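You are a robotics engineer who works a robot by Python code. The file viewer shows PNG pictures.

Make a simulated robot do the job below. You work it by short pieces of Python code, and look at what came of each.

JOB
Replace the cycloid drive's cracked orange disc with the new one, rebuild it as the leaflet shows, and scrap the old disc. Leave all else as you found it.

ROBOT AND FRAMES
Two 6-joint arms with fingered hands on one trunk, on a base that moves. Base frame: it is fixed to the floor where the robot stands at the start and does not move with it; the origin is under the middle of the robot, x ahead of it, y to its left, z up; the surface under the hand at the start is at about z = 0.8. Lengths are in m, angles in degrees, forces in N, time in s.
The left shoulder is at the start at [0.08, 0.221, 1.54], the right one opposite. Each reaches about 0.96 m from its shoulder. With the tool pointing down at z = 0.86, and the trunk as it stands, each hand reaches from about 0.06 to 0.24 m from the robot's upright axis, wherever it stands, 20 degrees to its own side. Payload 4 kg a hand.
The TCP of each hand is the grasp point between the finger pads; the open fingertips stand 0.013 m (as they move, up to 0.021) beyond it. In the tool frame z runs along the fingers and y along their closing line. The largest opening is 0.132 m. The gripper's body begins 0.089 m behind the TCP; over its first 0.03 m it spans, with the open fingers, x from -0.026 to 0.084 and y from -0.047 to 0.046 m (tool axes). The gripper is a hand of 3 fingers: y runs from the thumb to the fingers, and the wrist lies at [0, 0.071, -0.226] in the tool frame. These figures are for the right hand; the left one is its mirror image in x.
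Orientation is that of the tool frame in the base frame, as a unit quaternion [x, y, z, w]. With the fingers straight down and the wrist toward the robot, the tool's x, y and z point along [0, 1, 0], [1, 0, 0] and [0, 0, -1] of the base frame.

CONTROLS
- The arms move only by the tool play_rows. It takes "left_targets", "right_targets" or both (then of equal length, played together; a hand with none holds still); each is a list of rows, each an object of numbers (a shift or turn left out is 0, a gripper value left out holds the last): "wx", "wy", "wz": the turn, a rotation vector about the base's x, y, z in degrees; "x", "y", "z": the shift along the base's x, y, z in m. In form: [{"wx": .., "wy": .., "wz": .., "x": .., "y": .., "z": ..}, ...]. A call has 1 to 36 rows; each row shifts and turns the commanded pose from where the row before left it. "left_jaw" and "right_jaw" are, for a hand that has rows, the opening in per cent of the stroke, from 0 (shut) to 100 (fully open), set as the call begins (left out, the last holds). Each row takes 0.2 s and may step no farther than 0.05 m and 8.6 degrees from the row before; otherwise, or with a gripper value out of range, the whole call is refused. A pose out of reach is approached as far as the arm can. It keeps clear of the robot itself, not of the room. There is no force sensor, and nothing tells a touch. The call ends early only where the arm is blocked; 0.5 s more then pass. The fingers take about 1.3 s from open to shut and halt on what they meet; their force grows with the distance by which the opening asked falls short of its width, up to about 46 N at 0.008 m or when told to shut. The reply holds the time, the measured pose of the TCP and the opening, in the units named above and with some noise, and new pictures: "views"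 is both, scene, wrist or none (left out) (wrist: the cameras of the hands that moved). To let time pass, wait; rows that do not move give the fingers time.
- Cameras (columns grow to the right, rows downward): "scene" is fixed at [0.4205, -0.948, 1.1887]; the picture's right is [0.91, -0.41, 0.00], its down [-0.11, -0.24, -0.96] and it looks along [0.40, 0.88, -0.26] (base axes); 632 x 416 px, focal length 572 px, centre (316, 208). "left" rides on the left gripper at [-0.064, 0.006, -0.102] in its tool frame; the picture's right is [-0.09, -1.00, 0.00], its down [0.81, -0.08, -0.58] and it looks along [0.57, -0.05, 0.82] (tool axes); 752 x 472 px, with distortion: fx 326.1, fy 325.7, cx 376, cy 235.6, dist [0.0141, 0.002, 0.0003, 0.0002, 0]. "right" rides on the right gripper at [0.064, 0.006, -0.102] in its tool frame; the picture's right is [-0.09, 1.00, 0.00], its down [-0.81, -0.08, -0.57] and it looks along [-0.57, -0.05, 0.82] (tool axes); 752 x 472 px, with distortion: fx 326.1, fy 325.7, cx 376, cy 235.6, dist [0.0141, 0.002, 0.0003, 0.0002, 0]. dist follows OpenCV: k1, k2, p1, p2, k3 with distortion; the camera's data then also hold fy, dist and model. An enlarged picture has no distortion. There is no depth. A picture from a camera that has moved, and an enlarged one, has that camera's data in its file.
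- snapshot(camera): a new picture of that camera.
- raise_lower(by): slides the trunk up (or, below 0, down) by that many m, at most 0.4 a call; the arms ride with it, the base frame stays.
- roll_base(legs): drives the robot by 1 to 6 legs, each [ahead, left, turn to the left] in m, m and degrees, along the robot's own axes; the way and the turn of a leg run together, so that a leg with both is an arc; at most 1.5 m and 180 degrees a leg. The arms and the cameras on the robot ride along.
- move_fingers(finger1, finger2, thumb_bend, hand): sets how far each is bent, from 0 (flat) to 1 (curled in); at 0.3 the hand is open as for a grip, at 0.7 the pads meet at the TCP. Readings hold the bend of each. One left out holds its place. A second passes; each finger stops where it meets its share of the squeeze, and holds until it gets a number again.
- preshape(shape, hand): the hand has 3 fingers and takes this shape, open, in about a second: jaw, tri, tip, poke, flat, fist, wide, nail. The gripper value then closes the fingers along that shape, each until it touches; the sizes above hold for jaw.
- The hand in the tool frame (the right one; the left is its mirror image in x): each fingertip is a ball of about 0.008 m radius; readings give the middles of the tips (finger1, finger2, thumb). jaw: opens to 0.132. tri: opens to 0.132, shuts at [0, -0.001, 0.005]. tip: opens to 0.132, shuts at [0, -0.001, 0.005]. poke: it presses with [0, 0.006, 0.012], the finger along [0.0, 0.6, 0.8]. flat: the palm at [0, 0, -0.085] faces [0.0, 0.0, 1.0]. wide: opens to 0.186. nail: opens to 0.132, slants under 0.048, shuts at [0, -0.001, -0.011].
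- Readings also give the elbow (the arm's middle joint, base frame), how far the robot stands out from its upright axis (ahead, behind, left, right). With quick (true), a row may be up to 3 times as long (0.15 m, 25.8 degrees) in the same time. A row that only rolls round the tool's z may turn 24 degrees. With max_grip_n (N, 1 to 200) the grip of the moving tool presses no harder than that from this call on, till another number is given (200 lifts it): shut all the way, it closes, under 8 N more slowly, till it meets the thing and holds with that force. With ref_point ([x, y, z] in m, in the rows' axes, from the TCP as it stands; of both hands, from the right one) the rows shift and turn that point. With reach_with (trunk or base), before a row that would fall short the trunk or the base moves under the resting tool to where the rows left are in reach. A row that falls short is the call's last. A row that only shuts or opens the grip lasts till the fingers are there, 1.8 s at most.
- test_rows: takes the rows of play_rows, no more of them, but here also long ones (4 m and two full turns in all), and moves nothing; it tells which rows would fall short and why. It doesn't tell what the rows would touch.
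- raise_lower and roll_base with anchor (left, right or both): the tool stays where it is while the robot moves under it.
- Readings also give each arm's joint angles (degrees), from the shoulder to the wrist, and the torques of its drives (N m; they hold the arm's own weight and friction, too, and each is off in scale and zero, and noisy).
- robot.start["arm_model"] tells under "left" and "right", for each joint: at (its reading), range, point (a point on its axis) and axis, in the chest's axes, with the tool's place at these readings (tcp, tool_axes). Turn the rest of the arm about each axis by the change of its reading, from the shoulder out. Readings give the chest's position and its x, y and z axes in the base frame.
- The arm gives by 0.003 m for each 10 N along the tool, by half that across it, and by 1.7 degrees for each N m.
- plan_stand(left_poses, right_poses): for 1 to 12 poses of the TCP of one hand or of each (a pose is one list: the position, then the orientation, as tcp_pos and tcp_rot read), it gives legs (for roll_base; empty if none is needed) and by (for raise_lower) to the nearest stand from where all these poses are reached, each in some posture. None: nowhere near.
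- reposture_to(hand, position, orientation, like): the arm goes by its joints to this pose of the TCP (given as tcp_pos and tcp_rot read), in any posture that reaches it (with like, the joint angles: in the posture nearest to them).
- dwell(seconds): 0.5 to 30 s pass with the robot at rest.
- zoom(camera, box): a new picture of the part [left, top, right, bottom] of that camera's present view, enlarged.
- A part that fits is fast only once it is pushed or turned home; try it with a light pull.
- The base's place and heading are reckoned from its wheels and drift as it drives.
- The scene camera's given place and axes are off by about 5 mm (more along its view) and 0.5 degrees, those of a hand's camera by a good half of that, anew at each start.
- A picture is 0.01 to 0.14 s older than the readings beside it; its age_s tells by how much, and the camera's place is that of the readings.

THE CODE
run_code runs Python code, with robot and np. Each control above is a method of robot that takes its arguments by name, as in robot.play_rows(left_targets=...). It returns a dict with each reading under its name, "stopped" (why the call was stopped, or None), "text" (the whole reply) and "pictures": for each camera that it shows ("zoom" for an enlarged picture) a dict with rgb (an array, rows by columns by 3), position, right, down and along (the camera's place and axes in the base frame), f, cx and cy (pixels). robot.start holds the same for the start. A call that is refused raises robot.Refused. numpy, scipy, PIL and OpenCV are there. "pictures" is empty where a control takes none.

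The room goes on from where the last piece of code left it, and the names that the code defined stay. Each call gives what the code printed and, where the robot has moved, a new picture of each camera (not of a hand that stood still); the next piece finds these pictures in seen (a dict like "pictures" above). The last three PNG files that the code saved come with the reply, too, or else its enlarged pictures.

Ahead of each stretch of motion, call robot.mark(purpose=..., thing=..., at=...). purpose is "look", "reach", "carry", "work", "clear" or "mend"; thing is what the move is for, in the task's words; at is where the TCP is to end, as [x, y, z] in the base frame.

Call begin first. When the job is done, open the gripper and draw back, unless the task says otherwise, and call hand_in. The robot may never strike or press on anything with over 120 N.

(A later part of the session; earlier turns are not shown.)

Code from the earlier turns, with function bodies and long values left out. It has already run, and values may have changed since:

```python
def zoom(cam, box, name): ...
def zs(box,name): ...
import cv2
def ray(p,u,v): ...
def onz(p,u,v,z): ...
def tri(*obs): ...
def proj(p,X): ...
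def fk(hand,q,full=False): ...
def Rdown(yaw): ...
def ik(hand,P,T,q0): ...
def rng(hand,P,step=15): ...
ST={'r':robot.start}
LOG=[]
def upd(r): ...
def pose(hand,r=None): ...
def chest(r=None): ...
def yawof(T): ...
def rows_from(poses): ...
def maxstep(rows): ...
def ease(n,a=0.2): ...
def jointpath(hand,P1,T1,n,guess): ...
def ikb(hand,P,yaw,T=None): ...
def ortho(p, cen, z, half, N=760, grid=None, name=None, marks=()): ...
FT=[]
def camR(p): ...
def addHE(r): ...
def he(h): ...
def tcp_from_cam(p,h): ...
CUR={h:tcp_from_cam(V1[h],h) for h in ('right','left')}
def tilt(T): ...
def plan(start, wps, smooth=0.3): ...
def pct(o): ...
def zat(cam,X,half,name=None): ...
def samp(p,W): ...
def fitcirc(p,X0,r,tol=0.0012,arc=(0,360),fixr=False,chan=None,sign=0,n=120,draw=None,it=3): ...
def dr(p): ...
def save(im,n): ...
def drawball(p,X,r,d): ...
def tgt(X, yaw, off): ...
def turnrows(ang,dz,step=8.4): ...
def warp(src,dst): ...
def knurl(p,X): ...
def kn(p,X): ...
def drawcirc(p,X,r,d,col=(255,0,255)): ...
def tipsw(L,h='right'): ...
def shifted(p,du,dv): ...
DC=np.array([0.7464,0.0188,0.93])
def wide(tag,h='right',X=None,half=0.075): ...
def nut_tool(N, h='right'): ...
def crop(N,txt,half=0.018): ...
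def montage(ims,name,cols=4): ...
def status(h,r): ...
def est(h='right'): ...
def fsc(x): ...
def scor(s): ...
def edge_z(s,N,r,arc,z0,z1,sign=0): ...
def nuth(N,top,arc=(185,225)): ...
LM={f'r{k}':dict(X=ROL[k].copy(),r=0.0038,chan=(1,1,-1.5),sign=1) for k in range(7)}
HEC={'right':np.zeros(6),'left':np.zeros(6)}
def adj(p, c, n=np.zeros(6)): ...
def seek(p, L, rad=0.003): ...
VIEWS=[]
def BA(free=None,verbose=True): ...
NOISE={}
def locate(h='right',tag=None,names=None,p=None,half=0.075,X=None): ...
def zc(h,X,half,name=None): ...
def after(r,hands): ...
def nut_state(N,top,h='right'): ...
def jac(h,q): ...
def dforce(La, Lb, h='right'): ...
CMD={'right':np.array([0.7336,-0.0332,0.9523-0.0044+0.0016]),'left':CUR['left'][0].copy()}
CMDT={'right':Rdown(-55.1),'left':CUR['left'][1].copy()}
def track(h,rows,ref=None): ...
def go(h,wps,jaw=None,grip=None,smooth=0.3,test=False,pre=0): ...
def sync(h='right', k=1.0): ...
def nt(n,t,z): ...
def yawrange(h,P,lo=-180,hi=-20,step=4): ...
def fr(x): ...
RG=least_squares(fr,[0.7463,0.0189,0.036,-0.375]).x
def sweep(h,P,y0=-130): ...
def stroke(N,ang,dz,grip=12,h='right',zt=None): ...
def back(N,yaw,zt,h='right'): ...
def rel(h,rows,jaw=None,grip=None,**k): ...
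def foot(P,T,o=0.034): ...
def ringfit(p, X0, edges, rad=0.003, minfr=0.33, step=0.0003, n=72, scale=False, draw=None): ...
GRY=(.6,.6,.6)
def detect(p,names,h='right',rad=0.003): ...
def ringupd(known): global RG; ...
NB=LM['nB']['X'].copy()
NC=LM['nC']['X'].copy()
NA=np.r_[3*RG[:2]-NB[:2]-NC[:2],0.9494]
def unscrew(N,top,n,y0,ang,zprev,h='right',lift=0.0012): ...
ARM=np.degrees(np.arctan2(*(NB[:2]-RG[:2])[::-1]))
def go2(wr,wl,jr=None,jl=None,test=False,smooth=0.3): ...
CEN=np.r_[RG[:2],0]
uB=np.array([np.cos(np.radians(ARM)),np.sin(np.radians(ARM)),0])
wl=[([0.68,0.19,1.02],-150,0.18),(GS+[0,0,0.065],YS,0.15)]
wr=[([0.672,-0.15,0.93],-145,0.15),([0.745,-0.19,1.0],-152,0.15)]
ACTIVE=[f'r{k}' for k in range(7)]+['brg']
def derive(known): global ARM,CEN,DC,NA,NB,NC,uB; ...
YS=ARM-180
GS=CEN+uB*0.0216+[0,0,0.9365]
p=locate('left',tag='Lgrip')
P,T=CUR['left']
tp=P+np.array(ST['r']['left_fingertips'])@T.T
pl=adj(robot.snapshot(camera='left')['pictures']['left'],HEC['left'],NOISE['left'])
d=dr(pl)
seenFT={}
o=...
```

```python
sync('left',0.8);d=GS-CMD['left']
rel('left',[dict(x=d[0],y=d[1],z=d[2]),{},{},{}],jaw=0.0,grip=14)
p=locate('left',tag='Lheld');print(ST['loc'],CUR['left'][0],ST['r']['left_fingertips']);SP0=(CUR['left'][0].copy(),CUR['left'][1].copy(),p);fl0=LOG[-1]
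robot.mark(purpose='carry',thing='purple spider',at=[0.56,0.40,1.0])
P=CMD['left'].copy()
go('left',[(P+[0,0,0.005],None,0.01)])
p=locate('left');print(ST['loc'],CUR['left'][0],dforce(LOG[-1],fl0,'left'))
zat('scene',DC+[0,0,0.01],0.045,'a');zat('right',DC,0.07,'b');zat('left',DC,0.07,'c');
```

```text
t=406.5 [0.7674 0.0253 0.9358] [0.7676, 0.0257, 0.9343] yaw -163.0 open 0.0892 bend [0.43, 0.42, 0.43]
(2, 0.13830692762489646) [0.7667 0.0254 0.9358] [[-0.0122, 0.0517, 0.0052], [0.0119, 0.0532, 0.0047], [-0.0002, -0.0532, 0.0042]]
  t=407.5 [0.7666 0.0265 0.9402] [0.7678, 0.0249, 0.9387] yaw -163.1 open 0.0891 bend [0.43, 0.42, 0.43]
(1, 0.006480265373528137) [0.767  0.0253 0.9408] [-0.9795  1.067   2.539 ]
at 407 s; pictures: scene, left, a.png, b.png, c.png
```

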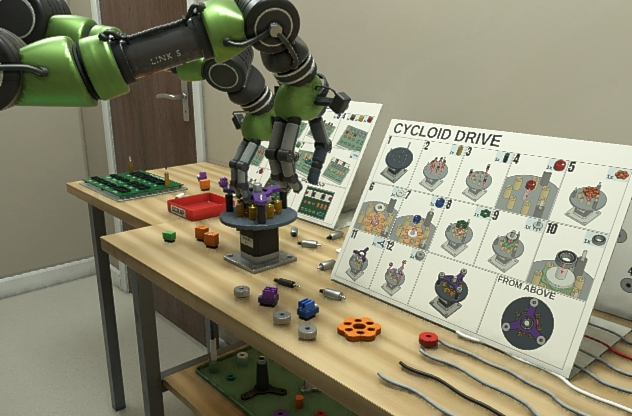

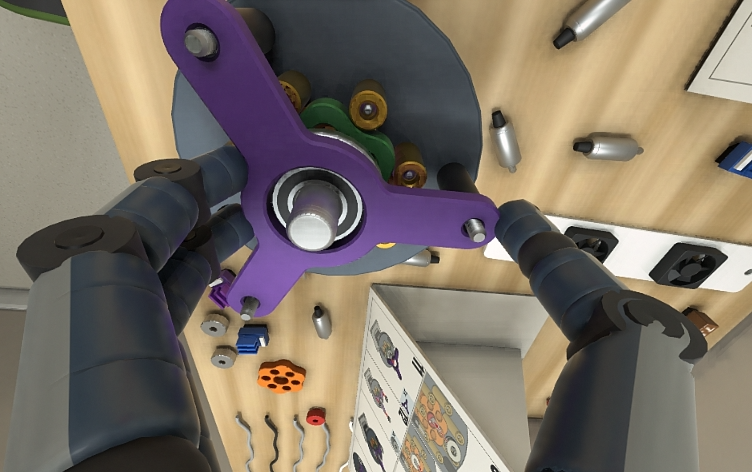

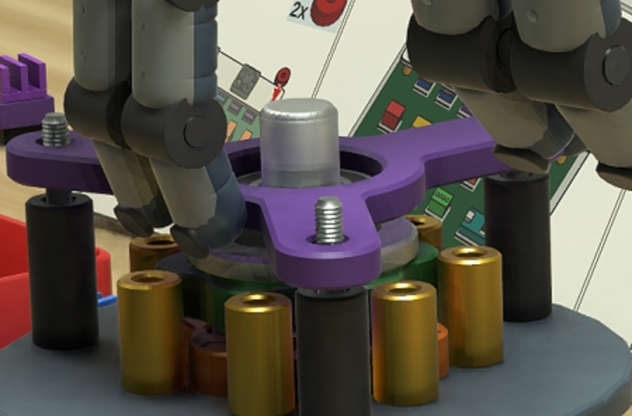

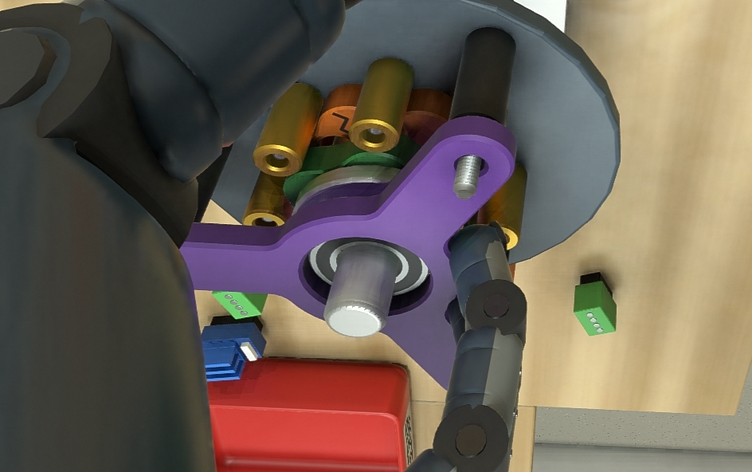

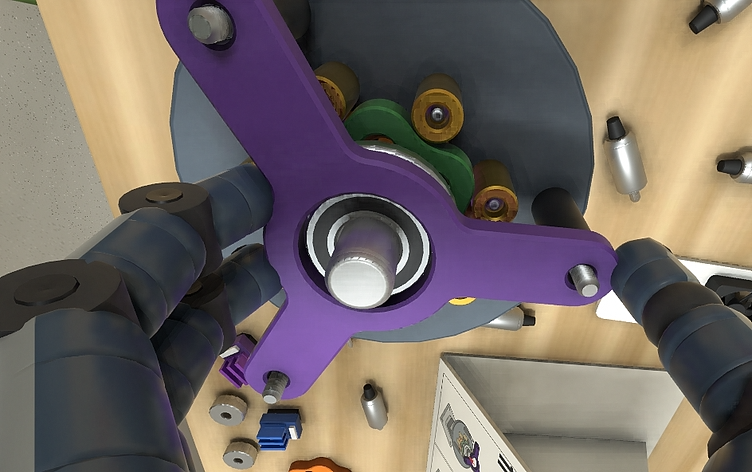

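```python
P=CMD['left'].copy()
go('left',[(P+[0,0,0.012],None,0.025),(P+[0,0,0.042],None,0.06)])
SPW=locate('left',tag='Lup2',names=[f'r{k}' for k in range(7)]);print(ST['loc'],CUR['left'][0],CMD['left']);SP1=(CUR['left'][0].copy(),CUR['left'][1].copy(),SPW)
P,T=CUR['left'];SPZ=zc('left',P,0.08,'a');sync('left',0.7)
LH=np.array([0.68,0.345,1.02])
wl=[(CMD['left']+[-0.01,0.06,0.025],-160,0.12),(LH,-153,0.18)]
GF=tgt([CEN[0],CEN[1],0.9500],-140,[0,0.002,0])
wr=[(CMD['right']+[0,0.01,0],None,0.015),(GF+[0,0,0.05],-140,0.15)]
go2(wr,wl,test=True)
```

```text
t=409.2 [0.7662 0.0257 0.9826] [0.7666, 0.0258, 0.982] yaw -163.1 open 0.0891 bend [0.43, 0.42, 0.43]
(5, 0.02667712661149712) [0.766  0.025  0.9829] [0.7665 0.025  0.9835]
12 ['every row is in reach', 'left fingertips at the last pose, as now bent (base frame): [[0.63, 0.334, 1.014], [0.639, 0.311, 1.014], [0.729, 0.37, 1.015]]']
at 409 s; pictures: scene, left, a.png
```

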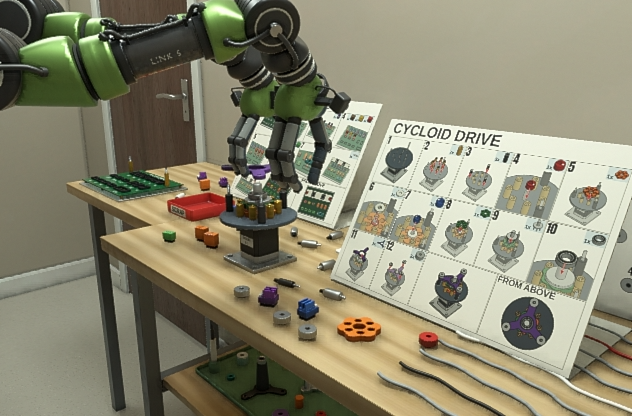

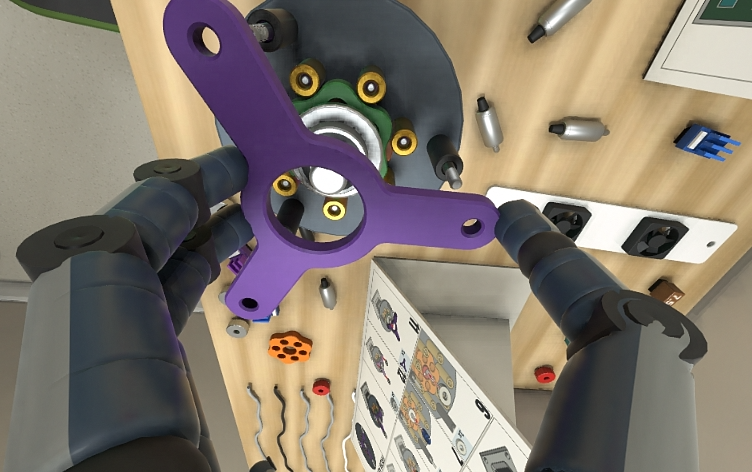

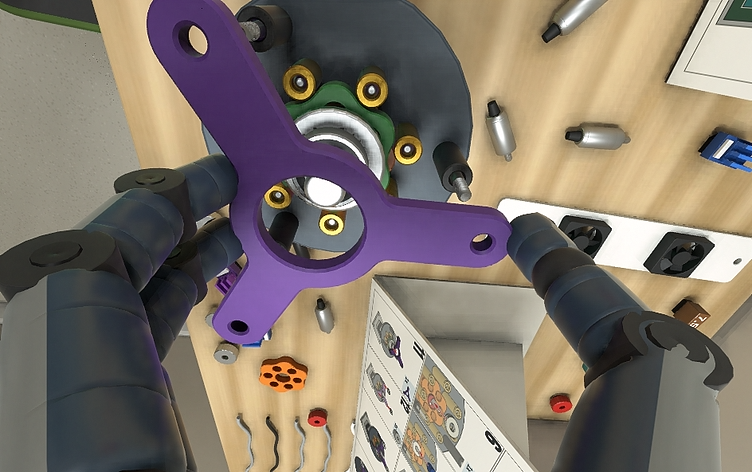

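```python
go2(wr,wl,jr=0.034)
ACTIVE=[f'r{k}' for k in range(7)]+['brg']
pF=locate('right',tag='Fup');print(ST['loc'],list(VIEWS[-1][2]),CUR['right'][0],CMD['right']);sync('right')
pLw=locate('left',tag='Lwait',half=0.06);print(ST['loc'],list(VIEWS[-1][2]));sync('left',0.7)
save(pLw['rgb'],'b');zat('scene',DC,0.045,'c')
pF2=zc('right',DC,0.045,'a')
```

```text
t=412.9 [0.7449 0.0224 0.999 ] [0.7463, 0.0215, 0.998] yaw -140.2 open 0.0347 bend [0.59, 0.59, 0.59]
  t=412.9 [0.681  0.3449 1.0191] [0.6823, 0.3446, 1.018] yaw -153.2 open 0.0894 bend [0.43, 0.42, 0.43]
(7, 0.15136165785653877) ['r0', 'r1', 'r2', 'r3', 'r5', 'r6', 'brg'] [0.7454 0.0222 0.9986] [0.7474 0.0201 1.    ]
(7, 0.2293910861555332) ['r0', 'r1', 'r2', 'r3', 'r4', 'r5', 'brg']
at 413 s; pictures: scene, right, left, b.png, c.png, a.png
```

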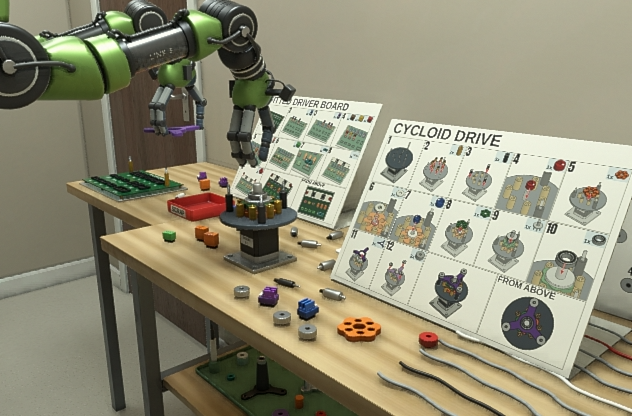

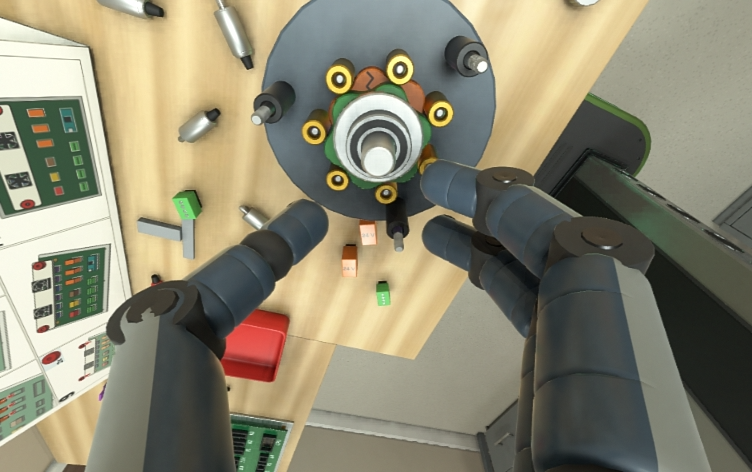

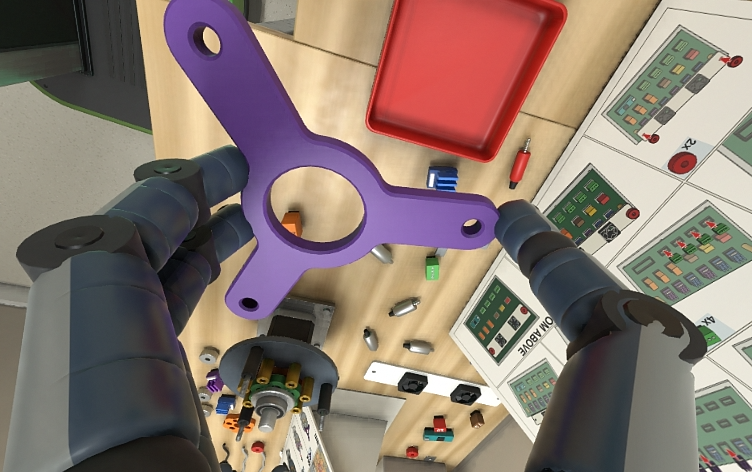

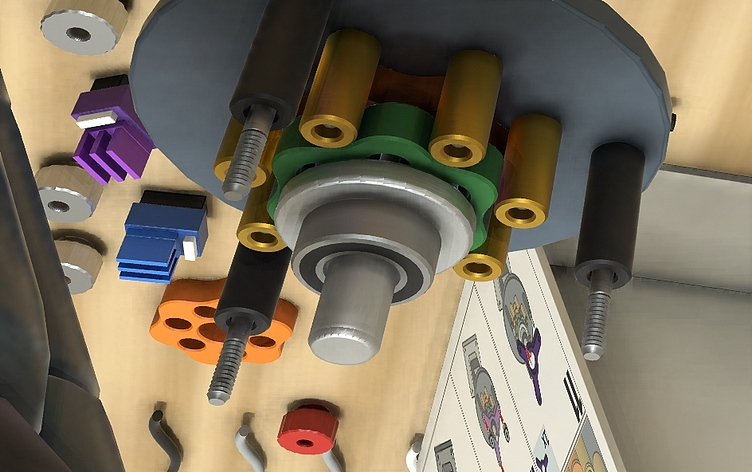

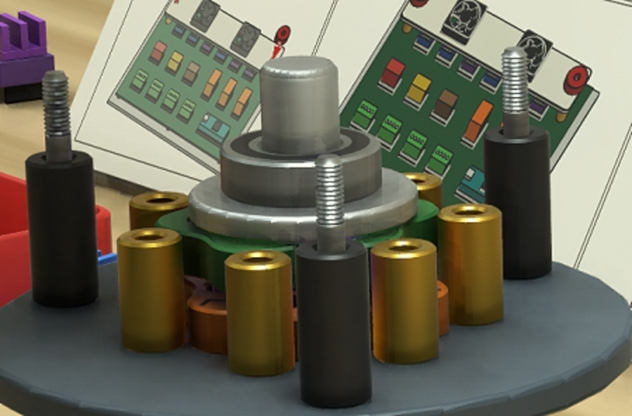

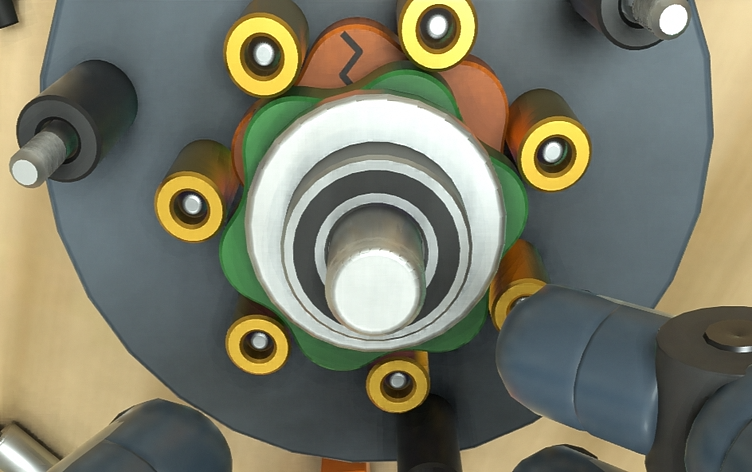

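```python
for i in (-1,-2):
    VIEWS[i][2].pop('brg',None)
# stud tips
for nm,uvr,uvl in (('sB',(26,172),(593,355)),('sA',(674,19),(217,399))):
    print(nm,tri((pF2,*uvr),(pLw,*uvl)))
print('shaft',tri((pF2,373,292),(pLw,343,346)))
for nm,N in (('sA',NA),('sB',NB),('sC',NC)):
    LM[nm]=dict(X=np.array([N[0],N[1],0.9465]),edges=[(0.00195,-1,GRY)],minfr=0.55)
    print(nm,ringfit(pF,LM[nm]['X'],LM[nm]['edges'],scale=True),ringfit(pLw,LM[nm]['X'],LM[nm]['edges'],scale=True))
for i,(t,p,o,h) in enumerate(VIEWS):
    if t in ('Lup','Lgrip','Lup2','Fup','Lwait','Cup2','Rwait'):
        o2=detect(p,['sA','sB','sC'] if t!='Cup2' else ['sA'],h,rad=0.002);print(t,list(o2));o.update(o2)
BA();derive(range(7))
```

```text
sB (array([0.8026, 0.0358, 0.946 ]), [0.0002, 0.0002])
sA (array([ 0.7321, -0.0389,  0.9456]), [0.0, 0.0])
shaft (array([0.7458, 0.019 , 0.9515]), [0.0003, 0.0003])
sA (array([ 0.7324, -0.0387,  0.9465]), np.float64(1.0413969450541287), np.float64(1.0)) None
sB (array([0.8024, 0.0357, 0.9465]), np.float64(1.0174550175892947), np.float64(0.9305555555555556)) (array([0.8025, 0.036 , 0.9465]), np.float64(1.0183363761130544), np.float64(0.8055555555555556))
sC (array([0.703 , 0.0591, 0.9465]), np.float64(0.9506900757087129), np.float64(0.5555555555555556)) (array([0.7028, 0.0596, 0.9465]), np.float64(1.0159600976470384), np.float64(0.8472222222222222))
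Cup2 ['sA']
Rwait ['sA', 'sC']
Lup ['sA', 'sB', 'sC']
Lgrip ['sA', 'sB']
Lup2 []
Fup ['sA', 'sB', 'sC']
Lwait ['sB']
mount [ 1.6775 -0.5215  0.1288 -3.0311 -7.4965  0.8989] [-0.1994  0.0569  0.2181  1.3299  0.7453 -3.4343]
  V1 [-0.1  0.1 -0.1 -0.6 -0.5 -1. ]
  V2 [-0.5 -0.2 -0.7 -0.8  0.3 -0.2]
  A-55 [ 0.3 -0.2  0.2 -0.1 -0.  -0.6]
  A-158 [ 0.2  0.8 -0.3  0.3 -1.2  0.9]
  A-158 [ 0.2 -0.2  0.1  0.5  0.9 -1.1]
  Aup [ 0.1  0.3  0.8  0.7  2.3 -1.4]
  Bup [ 0.7  0.1 -0.2  0.2 -0.7 -0. ]
  Bup2 [-0.2  0.3 -0.2 -1.1 -0.5 -0.4]
  Bup3 [-0.6 -0.1 -0.3  1.1  0.3  1.1]
  Cup [-0.5 -0.   0.3  0.2 -1.1 -0.3]
  Cup2 [ 0.6 -0.4  0.4 -1.8 -0.4  2.7]
  Rwait [-0.6 -0.   0.2 -0.3  0.7 -1.2]
  Lup [ 0.2  0.4 -0.1 -0.3  0.5 -0.2]
  Lgrip [ 0.8 -0.5 -0.5  1.1 -0.8  0.2]
  Lheld [-0.6  0.2 -0.  -0.   2.   4. ]
  Lup2 [ 0.  -0.3  0.2 -0.4 -0.2 -1.7]
  Fup [ 0.4 -0.2 -0.3  0.  -0.4  0.8]
  Lwait [-0.4 -0.   0.5 -0.  -0.9 -0.5]
  r0 [779.32   5.31 918.81]
  r1 [777.19  36.53 918.78]
  r2 [751.49  54.37 918.73]
  r3 [721.52  45.39 918.67]
  r4 [709.87  16.33 918.7 ]
  r5 [725.32 -10.89 918.69]
  r6 [756.21 -15.8  918.75]
  brg [745.78  18.72 934.83]
  nB [802.34  35.65 949.3 ]
  nC [702.8   59.2  949.12]
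  sA [732.24 -38.73 946.54]
  sB [802.39  35.69 946.54]
  sC [702.78  59.26 946.41]
rms mm 0.019769992390455134 max 0.07835781849773496
ring [745.8443  18.7482  36.0622] -21.870896856476463 [ 0.01 -0.01 -0.02 -0.01 -0.01  0.01 -0.    0.02  0.01  0.    0.02  0.    0.   -0.01]
ARM 16.709103143523535 [ 0.7323 -0.0386  0.949 ] [0.8023 0.0357 0.949 ] [0.703  0.0591 0.949 ]
at 413 s; pictures: none, as the robot has not moved
```

```python
for k in ('sA','sB','sC'): LM[k]['edges']=[(0.00199,-1,GRY)]
ACTIVE=[f'r{k}' for k in range(7)]+['sA','sB','sC']
def cyc(t,R=0.036,Rr=0.007,e=0.002,N=7):
    psi=np.arctan2(np.sin((1-N)*t),R/(e*N)-np.cos((1-N)*t))
    return np.stack([R*np.cos(t)-Rr*np.cos(t+psi)-e*np.cos(N*t),-R*np.sin(t)+Rr*np.sin(t+psi)+e*np.sin(N*t)],1)
def discpts(c,ang,z,inset=0.0,e=0.002,n=180):
    # ang: direction of a valley (and of a hole)
    Q=cyc(np.linspace(0,2*np.pi,n,endpoint=False),Rr=0.007+inset,e=e);a=np.radians(ang)
    Q=Q@np.array([[np.cos(a),np.sin(a)],[-np.sin(a),np.cos(a)]])+np.array(c[:2])
    return np.c_[Q,np.full(n,z)]
def drawpts(p,W,d,col=(255,0,255)):
    cv2.polylines(d,[np.round((proj(p,W)-.5)*16).astype(np.int32)],True,col,1,cv2.LINE_AA,4)
pF=locate('right',p=VIEWS[-2][1]);pF2=zc('right',DC,0.045);pLw=locate('left',p=VIEWS[-1][1]);sync('right')
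REF=dict(pF2=pF2,pLw=pLw,sc=zat('scene',DC,0.045))
o0=ortho(pF2,CEN,0.917,0.042,N=500,grid=0.01);o1=ortho(pLw,CEN,0.917,0.042,N=500,grid=0.01);save(np.hstack([o0,o1]),'a')
GF=tgt([CEN[0],CEN[1],0.9500],-140,[0,0.0017,0])
robot.mark(purpose='reach',thing='output flange with bearing',at=list(GF))
go('right',[(GF+[0,0,0.02],-140,0.08),(GF,-140,0.04)],jaw=0.028)
locate('right',tag='Fg0');print(ST['loc'],CUR['right'][0],GF);zat('scene',DC+[0,0,0.01],0.03,'b');
```

```text
t=415.1 [0.748  0.0203 0.9515] [0.7498, 0.0179, 0.9522] yaw -140.3 open 0.0268 bend [0.62, 0.62, 0.62]
(7, 0.020662689600069332) [0.7484 0.0188 0.9509] [0.7471 0.0198 0.95  ]
at 415 s; pictures: scene, right, a.png, b.png
```

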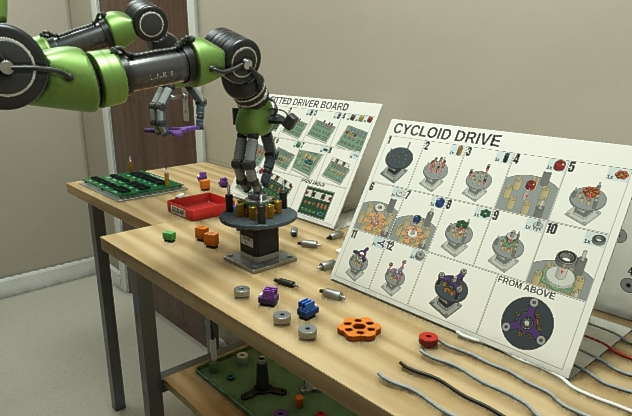

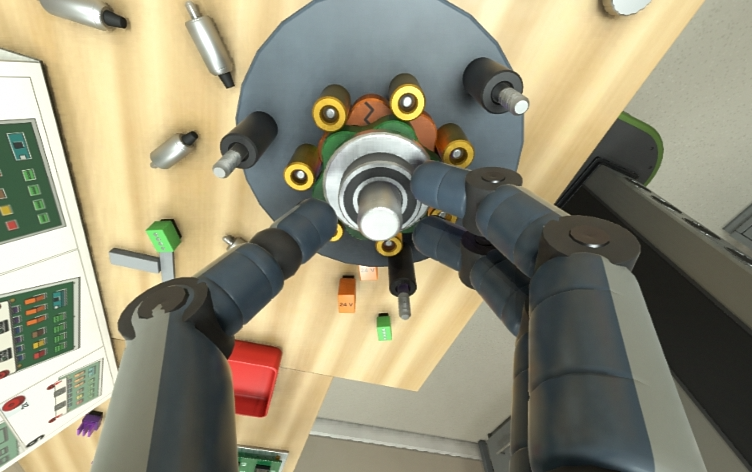

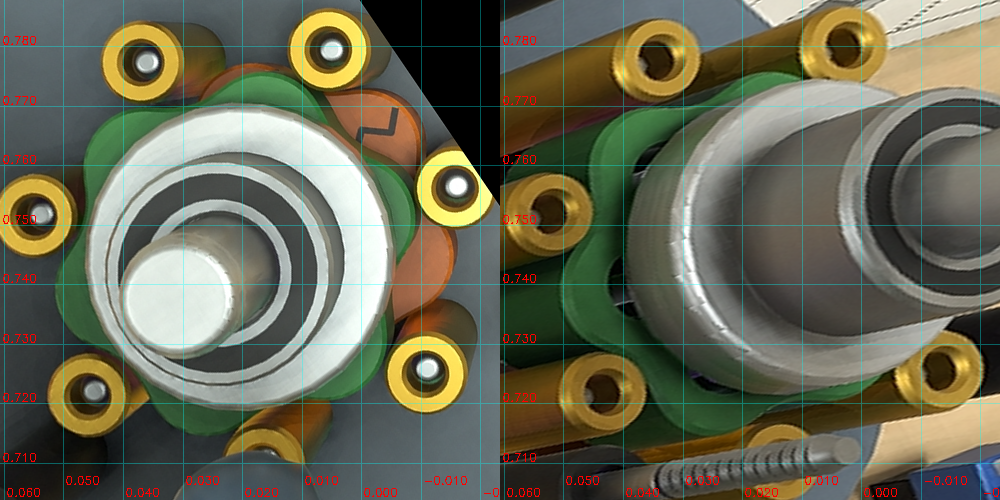

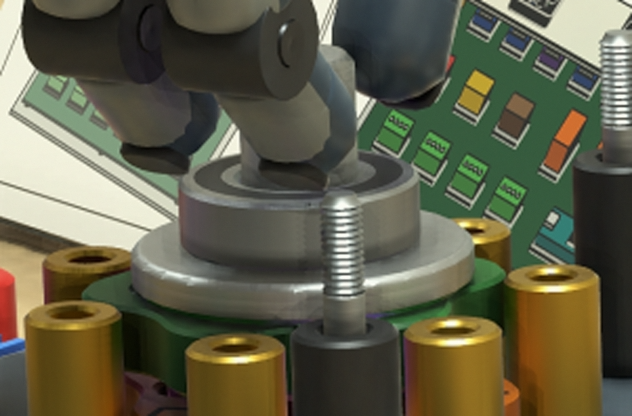

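```python
sync('right');fr_=LOG[-1];d=GF-CMD['right']
rel('right',[dict(x=d[0],y=d[1],z=d[2]),{}])
locate('right');print(CUR['right'][0],GF);sync('right',0.8)
rel('right',[{},{}],jaw=0.0,grip=14)
pFg=locate('right',tag='Fg');print(ST['loc'],CUR['right'][0],CMD['right'],ST['r']['right_fingertips'],dforce(LOG[-1],fr_))
FL0=(CUR['right'][0].copy(),CUR['right'][1].copy(),zc('right',CEN+[0,0,0.935],0.034,'a'))
zat('scene',DC+[0,0,0.01],0.03,'b');
```

```text
t=415.7 [0.7468 0.019  0.95  ] [0.7475, 0.0177, 0.9505] yaw -140.1 open 0.0268 bend [0.62, 0.62, 0.62]
[0.7471 0.0186 0.9504] [0.7471 0.0198 0.95  ]
  t=417.7 [0.7489 0.0188 0.9538] [0.7488, 0.0179, 0.9546] yaw -140.2 open 0.0 bend [0.75, 0.76, 0.78]
(6, 0.38465120813807857) [0.7491 0.0196 0.9536] [0.7471 0.0188 0.9503] [[0.0129, -0.0038, 0.001], [-0.0118, -0.0036, 0.0001], [0.0005, 0.0019, -0.0019]] [-8.4645 -1.5023 -2.0502]
at 419 s; pictures: scene, right, left, a.png, b.png
```

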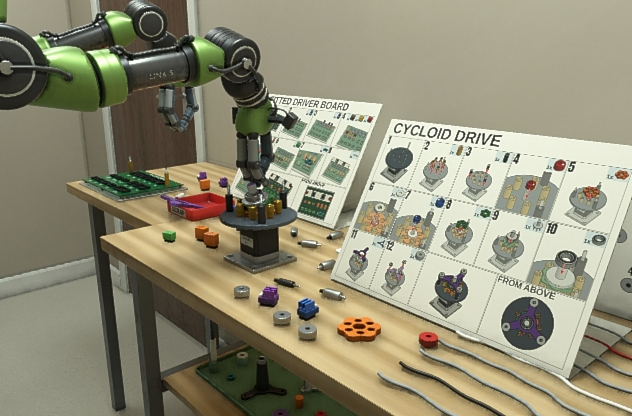

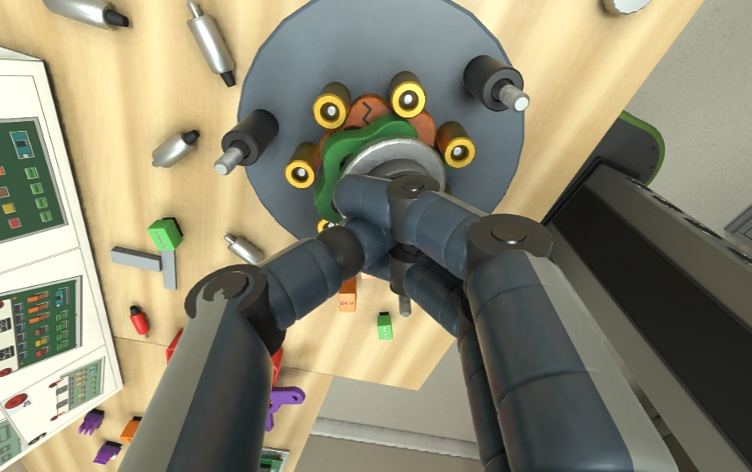

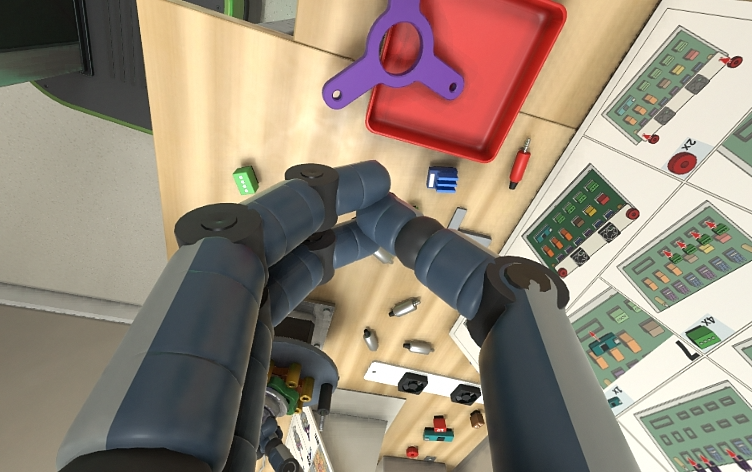

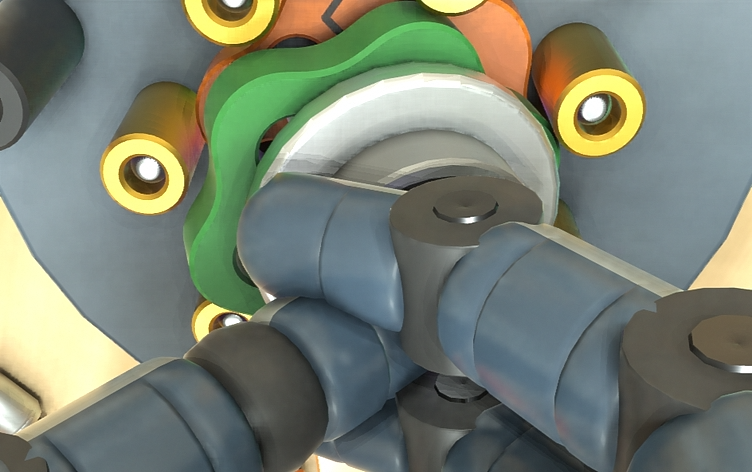

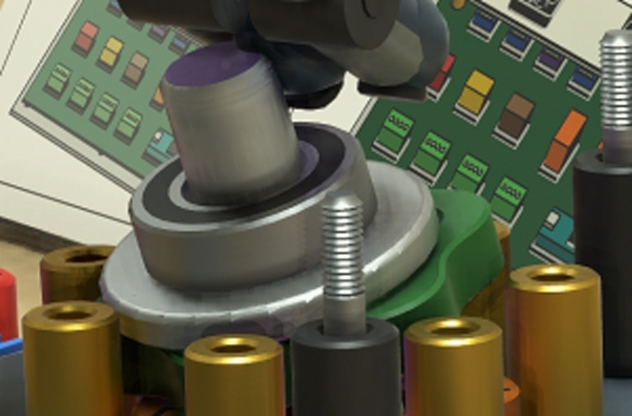

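```python
for L in LOG[-7:]: print(L['clock'],'L',L['left_opening'],L['left_bend'],L['left_fingertips'],'R',L['right_opening'],L['right_bend'])
print(ST['r']['text'])
zat('scene',DC+[0,0,0.005],0.045,'a');zoom('left',[300,0,590,180],'b');zoom('scene',[150,175,240,235],'c');
```

```text
406.5 L 0.0892 [0.43, 0.42, 0.43] [[-0.0122, 0.0517, 0.0052], [0.0119, 0.0532, 0.0047], [-0.0002, -0.0532, 0.0042]] R 0.0347 [0.59, 0.59, 0.59]
407.5 L 0.0891 [0.43, 0.42, 0.43] [[-0.0122, 0.0517, 0.0052], [0.0119, 0.0532, 0.0047], [-0.0002, -0.0532, 0.0042]] R 0.0347 [0.59, 0.59, 0.59]
409.2 L 0.0891 [0.43, 0.42, 0.43] [[-0.0122, 0.0517, 0.0052], [0.0119, 0.0532, 0.0047], [-0.0002, -0.0532, 0.0042]] R 0.0347 [0.59, 0.59, 0.59]
412.9 L 0.0894 [0.43, 0.42, 0.43] [[-0.0122, 0.0517, 0.0052], [0.0119, 0.0532, 0.0047], [-0.0002, -0.0532, 0.0042]] R 0.0347 [0.59, 0.59, 0.59]
415.1 L 0.0894 [0.43, 0.42, 0.43] [[-0.0122, 0.0517, 0.0052], [0.0119, 0.0532, 0.0047], [-0.0002, -0.0532, 0.0042]] R 0.0268 [0.62, 0.62, 0.62]
415.7 L 0.0894 [0.43, 0.42, 0.43] [[-0.0122, 0.0517, 0.0052], [0.0119, 0.0532, 0.0047], [-0.0002, -0.0532, 0.0042]] R 0.0268 [0.62, 0.62, 0.62]
417.7 L 0.0143 [0.63, 0.63, 0.68] [[-0.0124, 0.0194, 0.005], [0.012, 0.0184, 0.0055], [0.0004, -0.0145, 0.0047]] R 0.0 [0.75, 0.76, 0.78]
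clock: 417.7
left_tcp_pos: [0.6818, 0.3448, 1.0182]
left_tcp_rot: [0.852, -0.524, 0.0, 0.0]
left_opening: 0.0143
left_shape: jaw
left_bend: [0.63, 0.63, 0.68]
left_fingertips: [[-0.0124, 0.0194, 0.005], [0.012, 0.0184, 0.0055], [0.0004, -0.0145, 0.0047]]
left_joint angles: [-8.3, 5.2, 0.0, 103.8, -15.6, -72.0, -156.6]
left_joint torques: [2.43, 11.27, 1.47, 7.18, -0.45, 0.92, -0.24]
left_elbow: [0.2814, 0.2953, 1.1703]
right_tcp_pos: [0.7488, 0.0179, 0.9546]
right_tcp_rot: [0.905, -0.425, 0.002, -0.003]
right_opening: 0.0
right_shape: jaw
right_bend: [0.75, 0.76, 0.78]
right_fingertips: [[0.0129, -0.0038, 0.001], [-0.0118, -0.0036, 0.0001], [0.0005, 0.0019, -0.0019]]
right_joint angles: [-4.6, 4.3, 0.0, 94.1, 17.1, -61.5, 153.3]
right_joint torques: [0.04, 7.79, -0.57, 3.4, -0.1, -1.01, 0.18]
right_elbow: [0.3647, -0.1258, 1.1688]
right joints allow a turn about the tool's z of: [10.0, -100.0]
trunk travel left (down, up): [-0.792, 0.048]
robot x, y, heading: [0.1784, 0.0577, 11.7]
stands out: [0.612, 0.29, 0.302, 0.298]
chest position: [0.1776, 0.058, 1.5405]
chest axes: [[0.9795, 0.2016, -0.0018], [-0.2016, 0.9795, -0.0002], [0.0017, 0.0006, 1.0]]
at 423 s; pictures: a.png, b.png, c.png
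```

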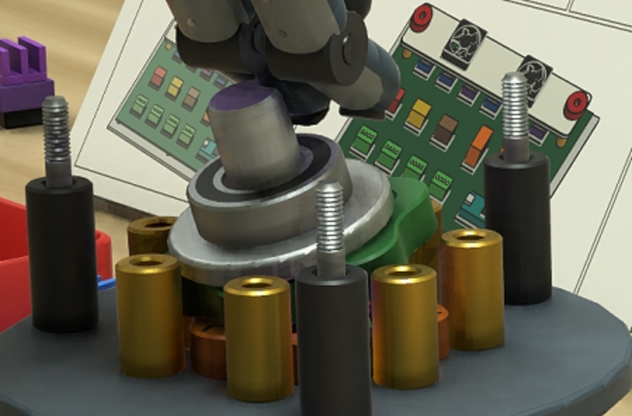

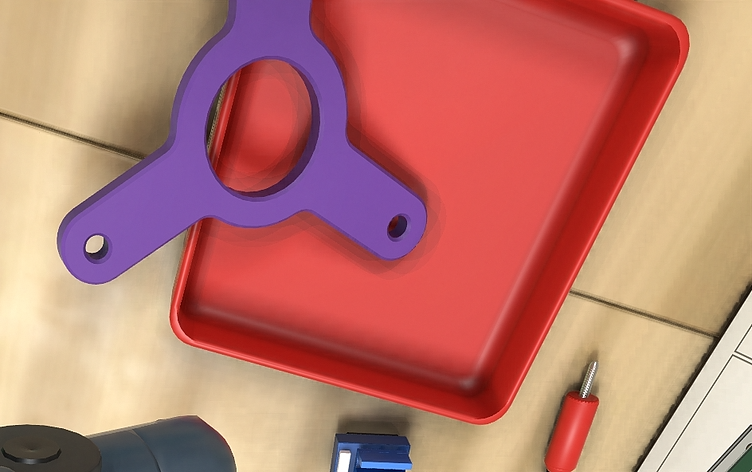

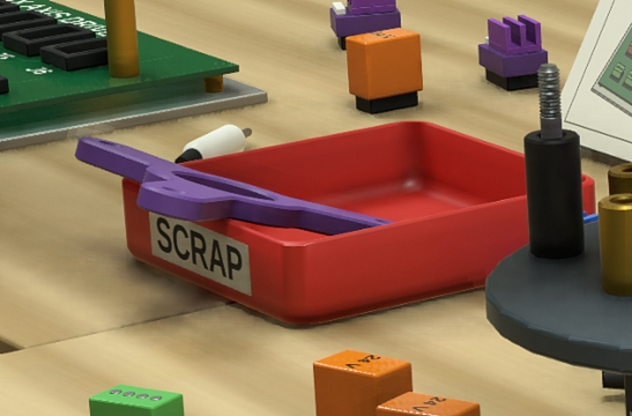

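```python
robot.mark(purpose='mend',thing='dropped spider and tipped flange',at=list(CMD['left']))
rel('left',[{}],jaw=0.10)
print(ST['r']['right_opening'],ST['r']['right_bend'],ST['r']['right_fingertips'],ST['r']['right_tcp_pos'])
p=zat('left',DC+[0,0,0.005],0.045,'a');im=np.rot90(p['rgb'],2);save(np.ascontiguousarray(im),'a')
zat('scene',DC+[0,0,0.005],0.036,'b');zat('right',DC,0.045,'c');
```

```text
t=424.2 [0.6807 0.3453 1.0192] [0.682, 0.3451, 1.0181] yaw -153.2 open 0.0995 bend [0.4, 0.4, 0.4]
0.0 [0.76, 0.77, 0.76] [[0.0115, -0.0047, 0.001], [-0.0122, -0.0065, -0.0003], [0.0002, 0.0027, -0.0004]] [0.7492, 0.0194, 0.9524]
at 426 s; pictures: scene, left, a.png, b.png, c.png
```

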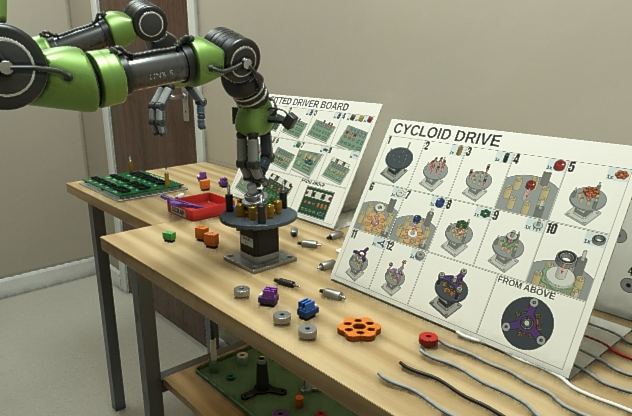

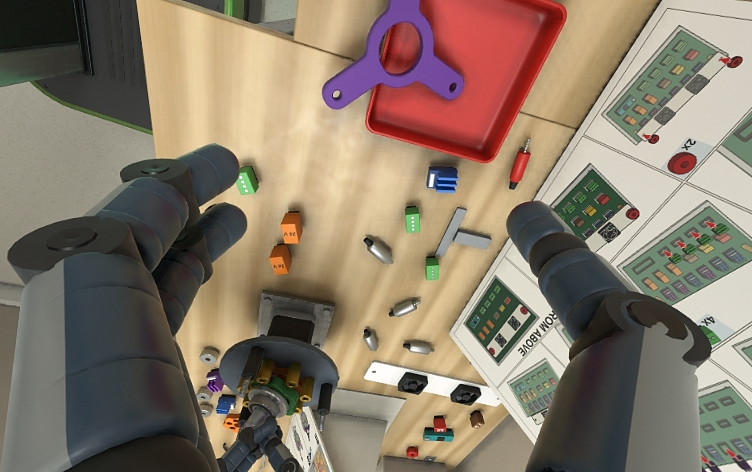

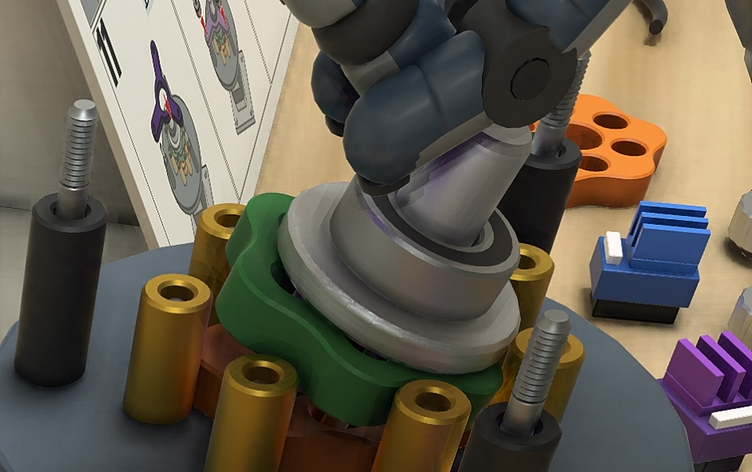

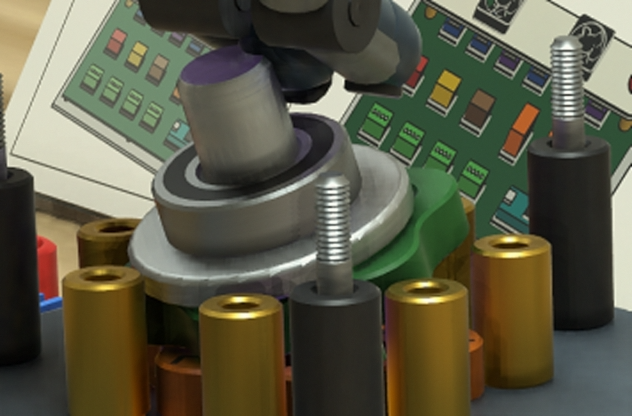

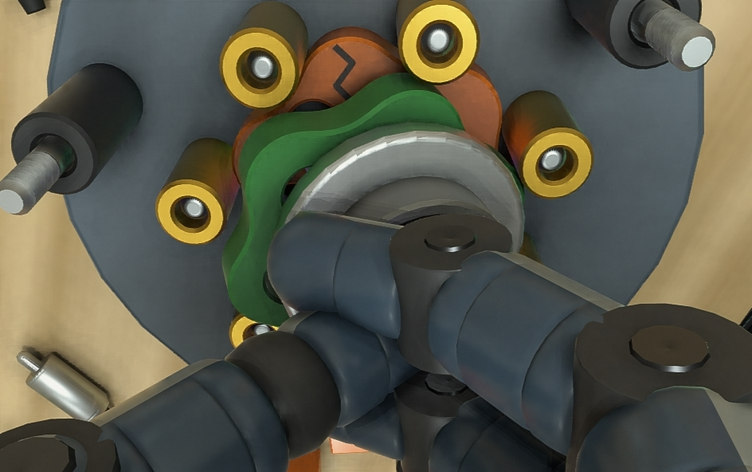

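```python
robot.mark(purpose='mend',thing='tipped output flange',at=list(GF+[0.009,0.008,0.022]))
P=CMD['right'].copy();yt=CMDT['right'][:,1]
go('right',[(P-yt*0.004+[0,0,0.003],None,0.008),(P-yt*0.011+[0,0,0.008],None,0.01),(P-yt*0.011+[0,0,0.022],None,0.03)])
def zl(X,half,name):
    p=zat('left',X,half);save(np.ascontiguousarray(np.rot90(p['rgb'],2)),name);return p
zl(DC+[0,0,0.005],0.045,'a');zat('scene',DC+[0,0,0.005],0.036,'b');zat('right',DC,0.045,'c');
```

```text
t=428.8 [0.7554 0.0259 0.972 ] [0.7565, 0.0246, 0.973] yaw -140.1 open 0.0 bend [0.73, 0.72, 0.7]
at 430 s; pictures: scene, right, a.png, b.png, c.png
```

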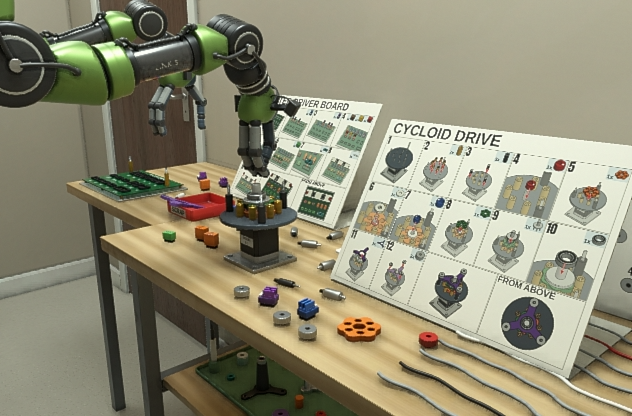

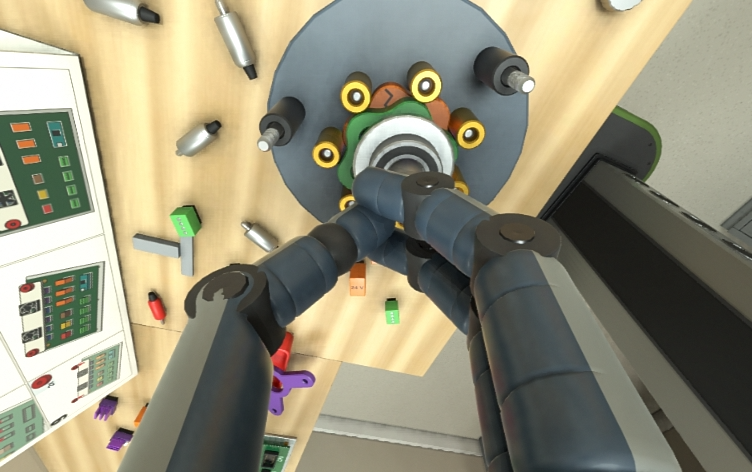

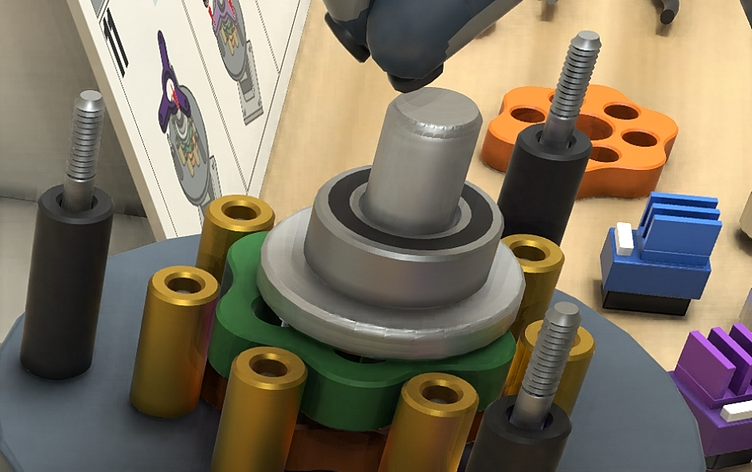

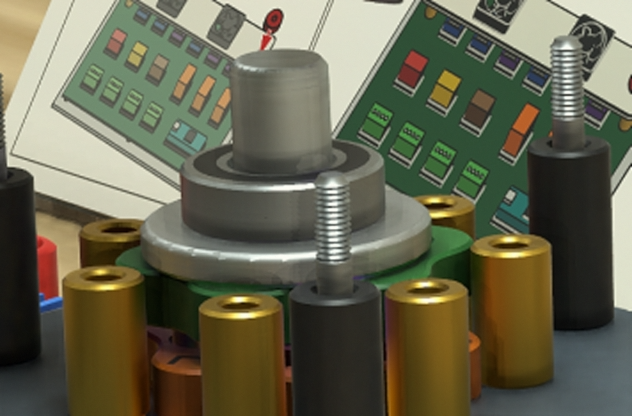

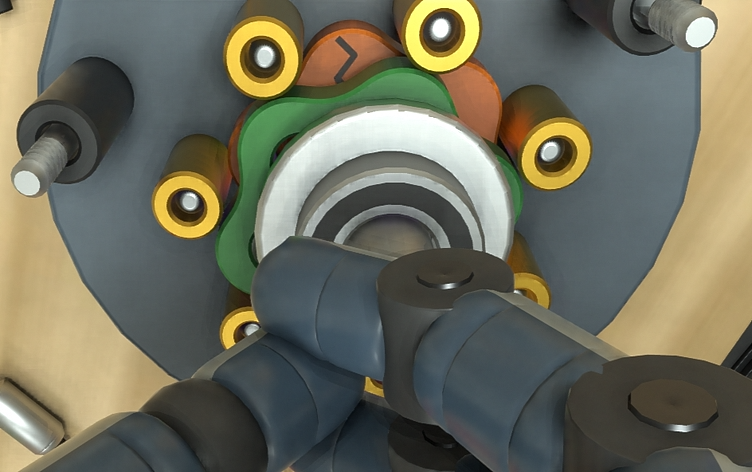

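```python
go('right',[(GF+[0,0,0.024],-140,0.03)],jaw=0.03)
pF=locate('right',tag='Fup2');print(ST['loc'],CUR['right'][0]);sync('right')
pz=zc('right',CEN+[0,0,0.935],0.036,'a');pLw=locate('left',half=0.05);print(ST['loc'])
SHE=[(0.0076,-1,GRY)]
print('ref shaft',ringfit(REF['pF2'],CEN+[0,0,0.952],SHE,scale=True),ringfit(REF['pLw'],CEN+[0,0,0.952],[(0.0076,0,GRY)],scale=True))
for p in (pz,pLw):
    print(ringfit(p,CEN+[0,0,0.952],[(0.0076,0,GRY)],rad=0.005,scale=True),ringfit(p,CEN+[0,0,0.935],LM['brg']['edges'],rad=0.005,scale=True,minfr=0.2))
o=[ortho(p,CEN,z,0.04,N=380,marks=[(CEN[0],CEN[1],r_)]) for p in (pz,pLw) for z,r_ in ((0.952,0.0087),(0.935,0.017),(0.925,0.024))]
montage(o,'b',3)
```

```text
t=433.2 [0.7457 0.0202 0.9733] [0.7473, 0.0193, 0.9739] yaw -139.8 open 0.0282 bend [0.61, 0.61, 0.61]
(8, 0.376435332376825) [0.7465 0.0198 0.9728]
(7, 0.2815077421090528)
ref shaft (array([0.7457, 0.0188, 0.952 ]), np.float64(0.9751546166552699), np.float64(0.7777777777777778)) (array([0.7459, 0.0179, 0.952 ]), np.float64(1.0057748668575983), np.float64(0.4722222222222222))
(array([0.7422, 0.0183, 0.952 ]), np.float64(0.9740187789877343), np.float64(0.4166666666666667)) (array([0.743 , 0.0183, 0.935 ]), np.float64(0.9930773063639989), np.float64(0.75))
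(array([0.7433, 0.0178, 0.952 ]), np.float64(0.9887327414811641), np.float64(0.5972222222222222)) (array([0.7427, 0.0192, 0.935 ]), np.float64(0.9875843609885714), np.float64(0.4583333333333333))
at 433 s; pictures: scene, right, a.png, b.png
```

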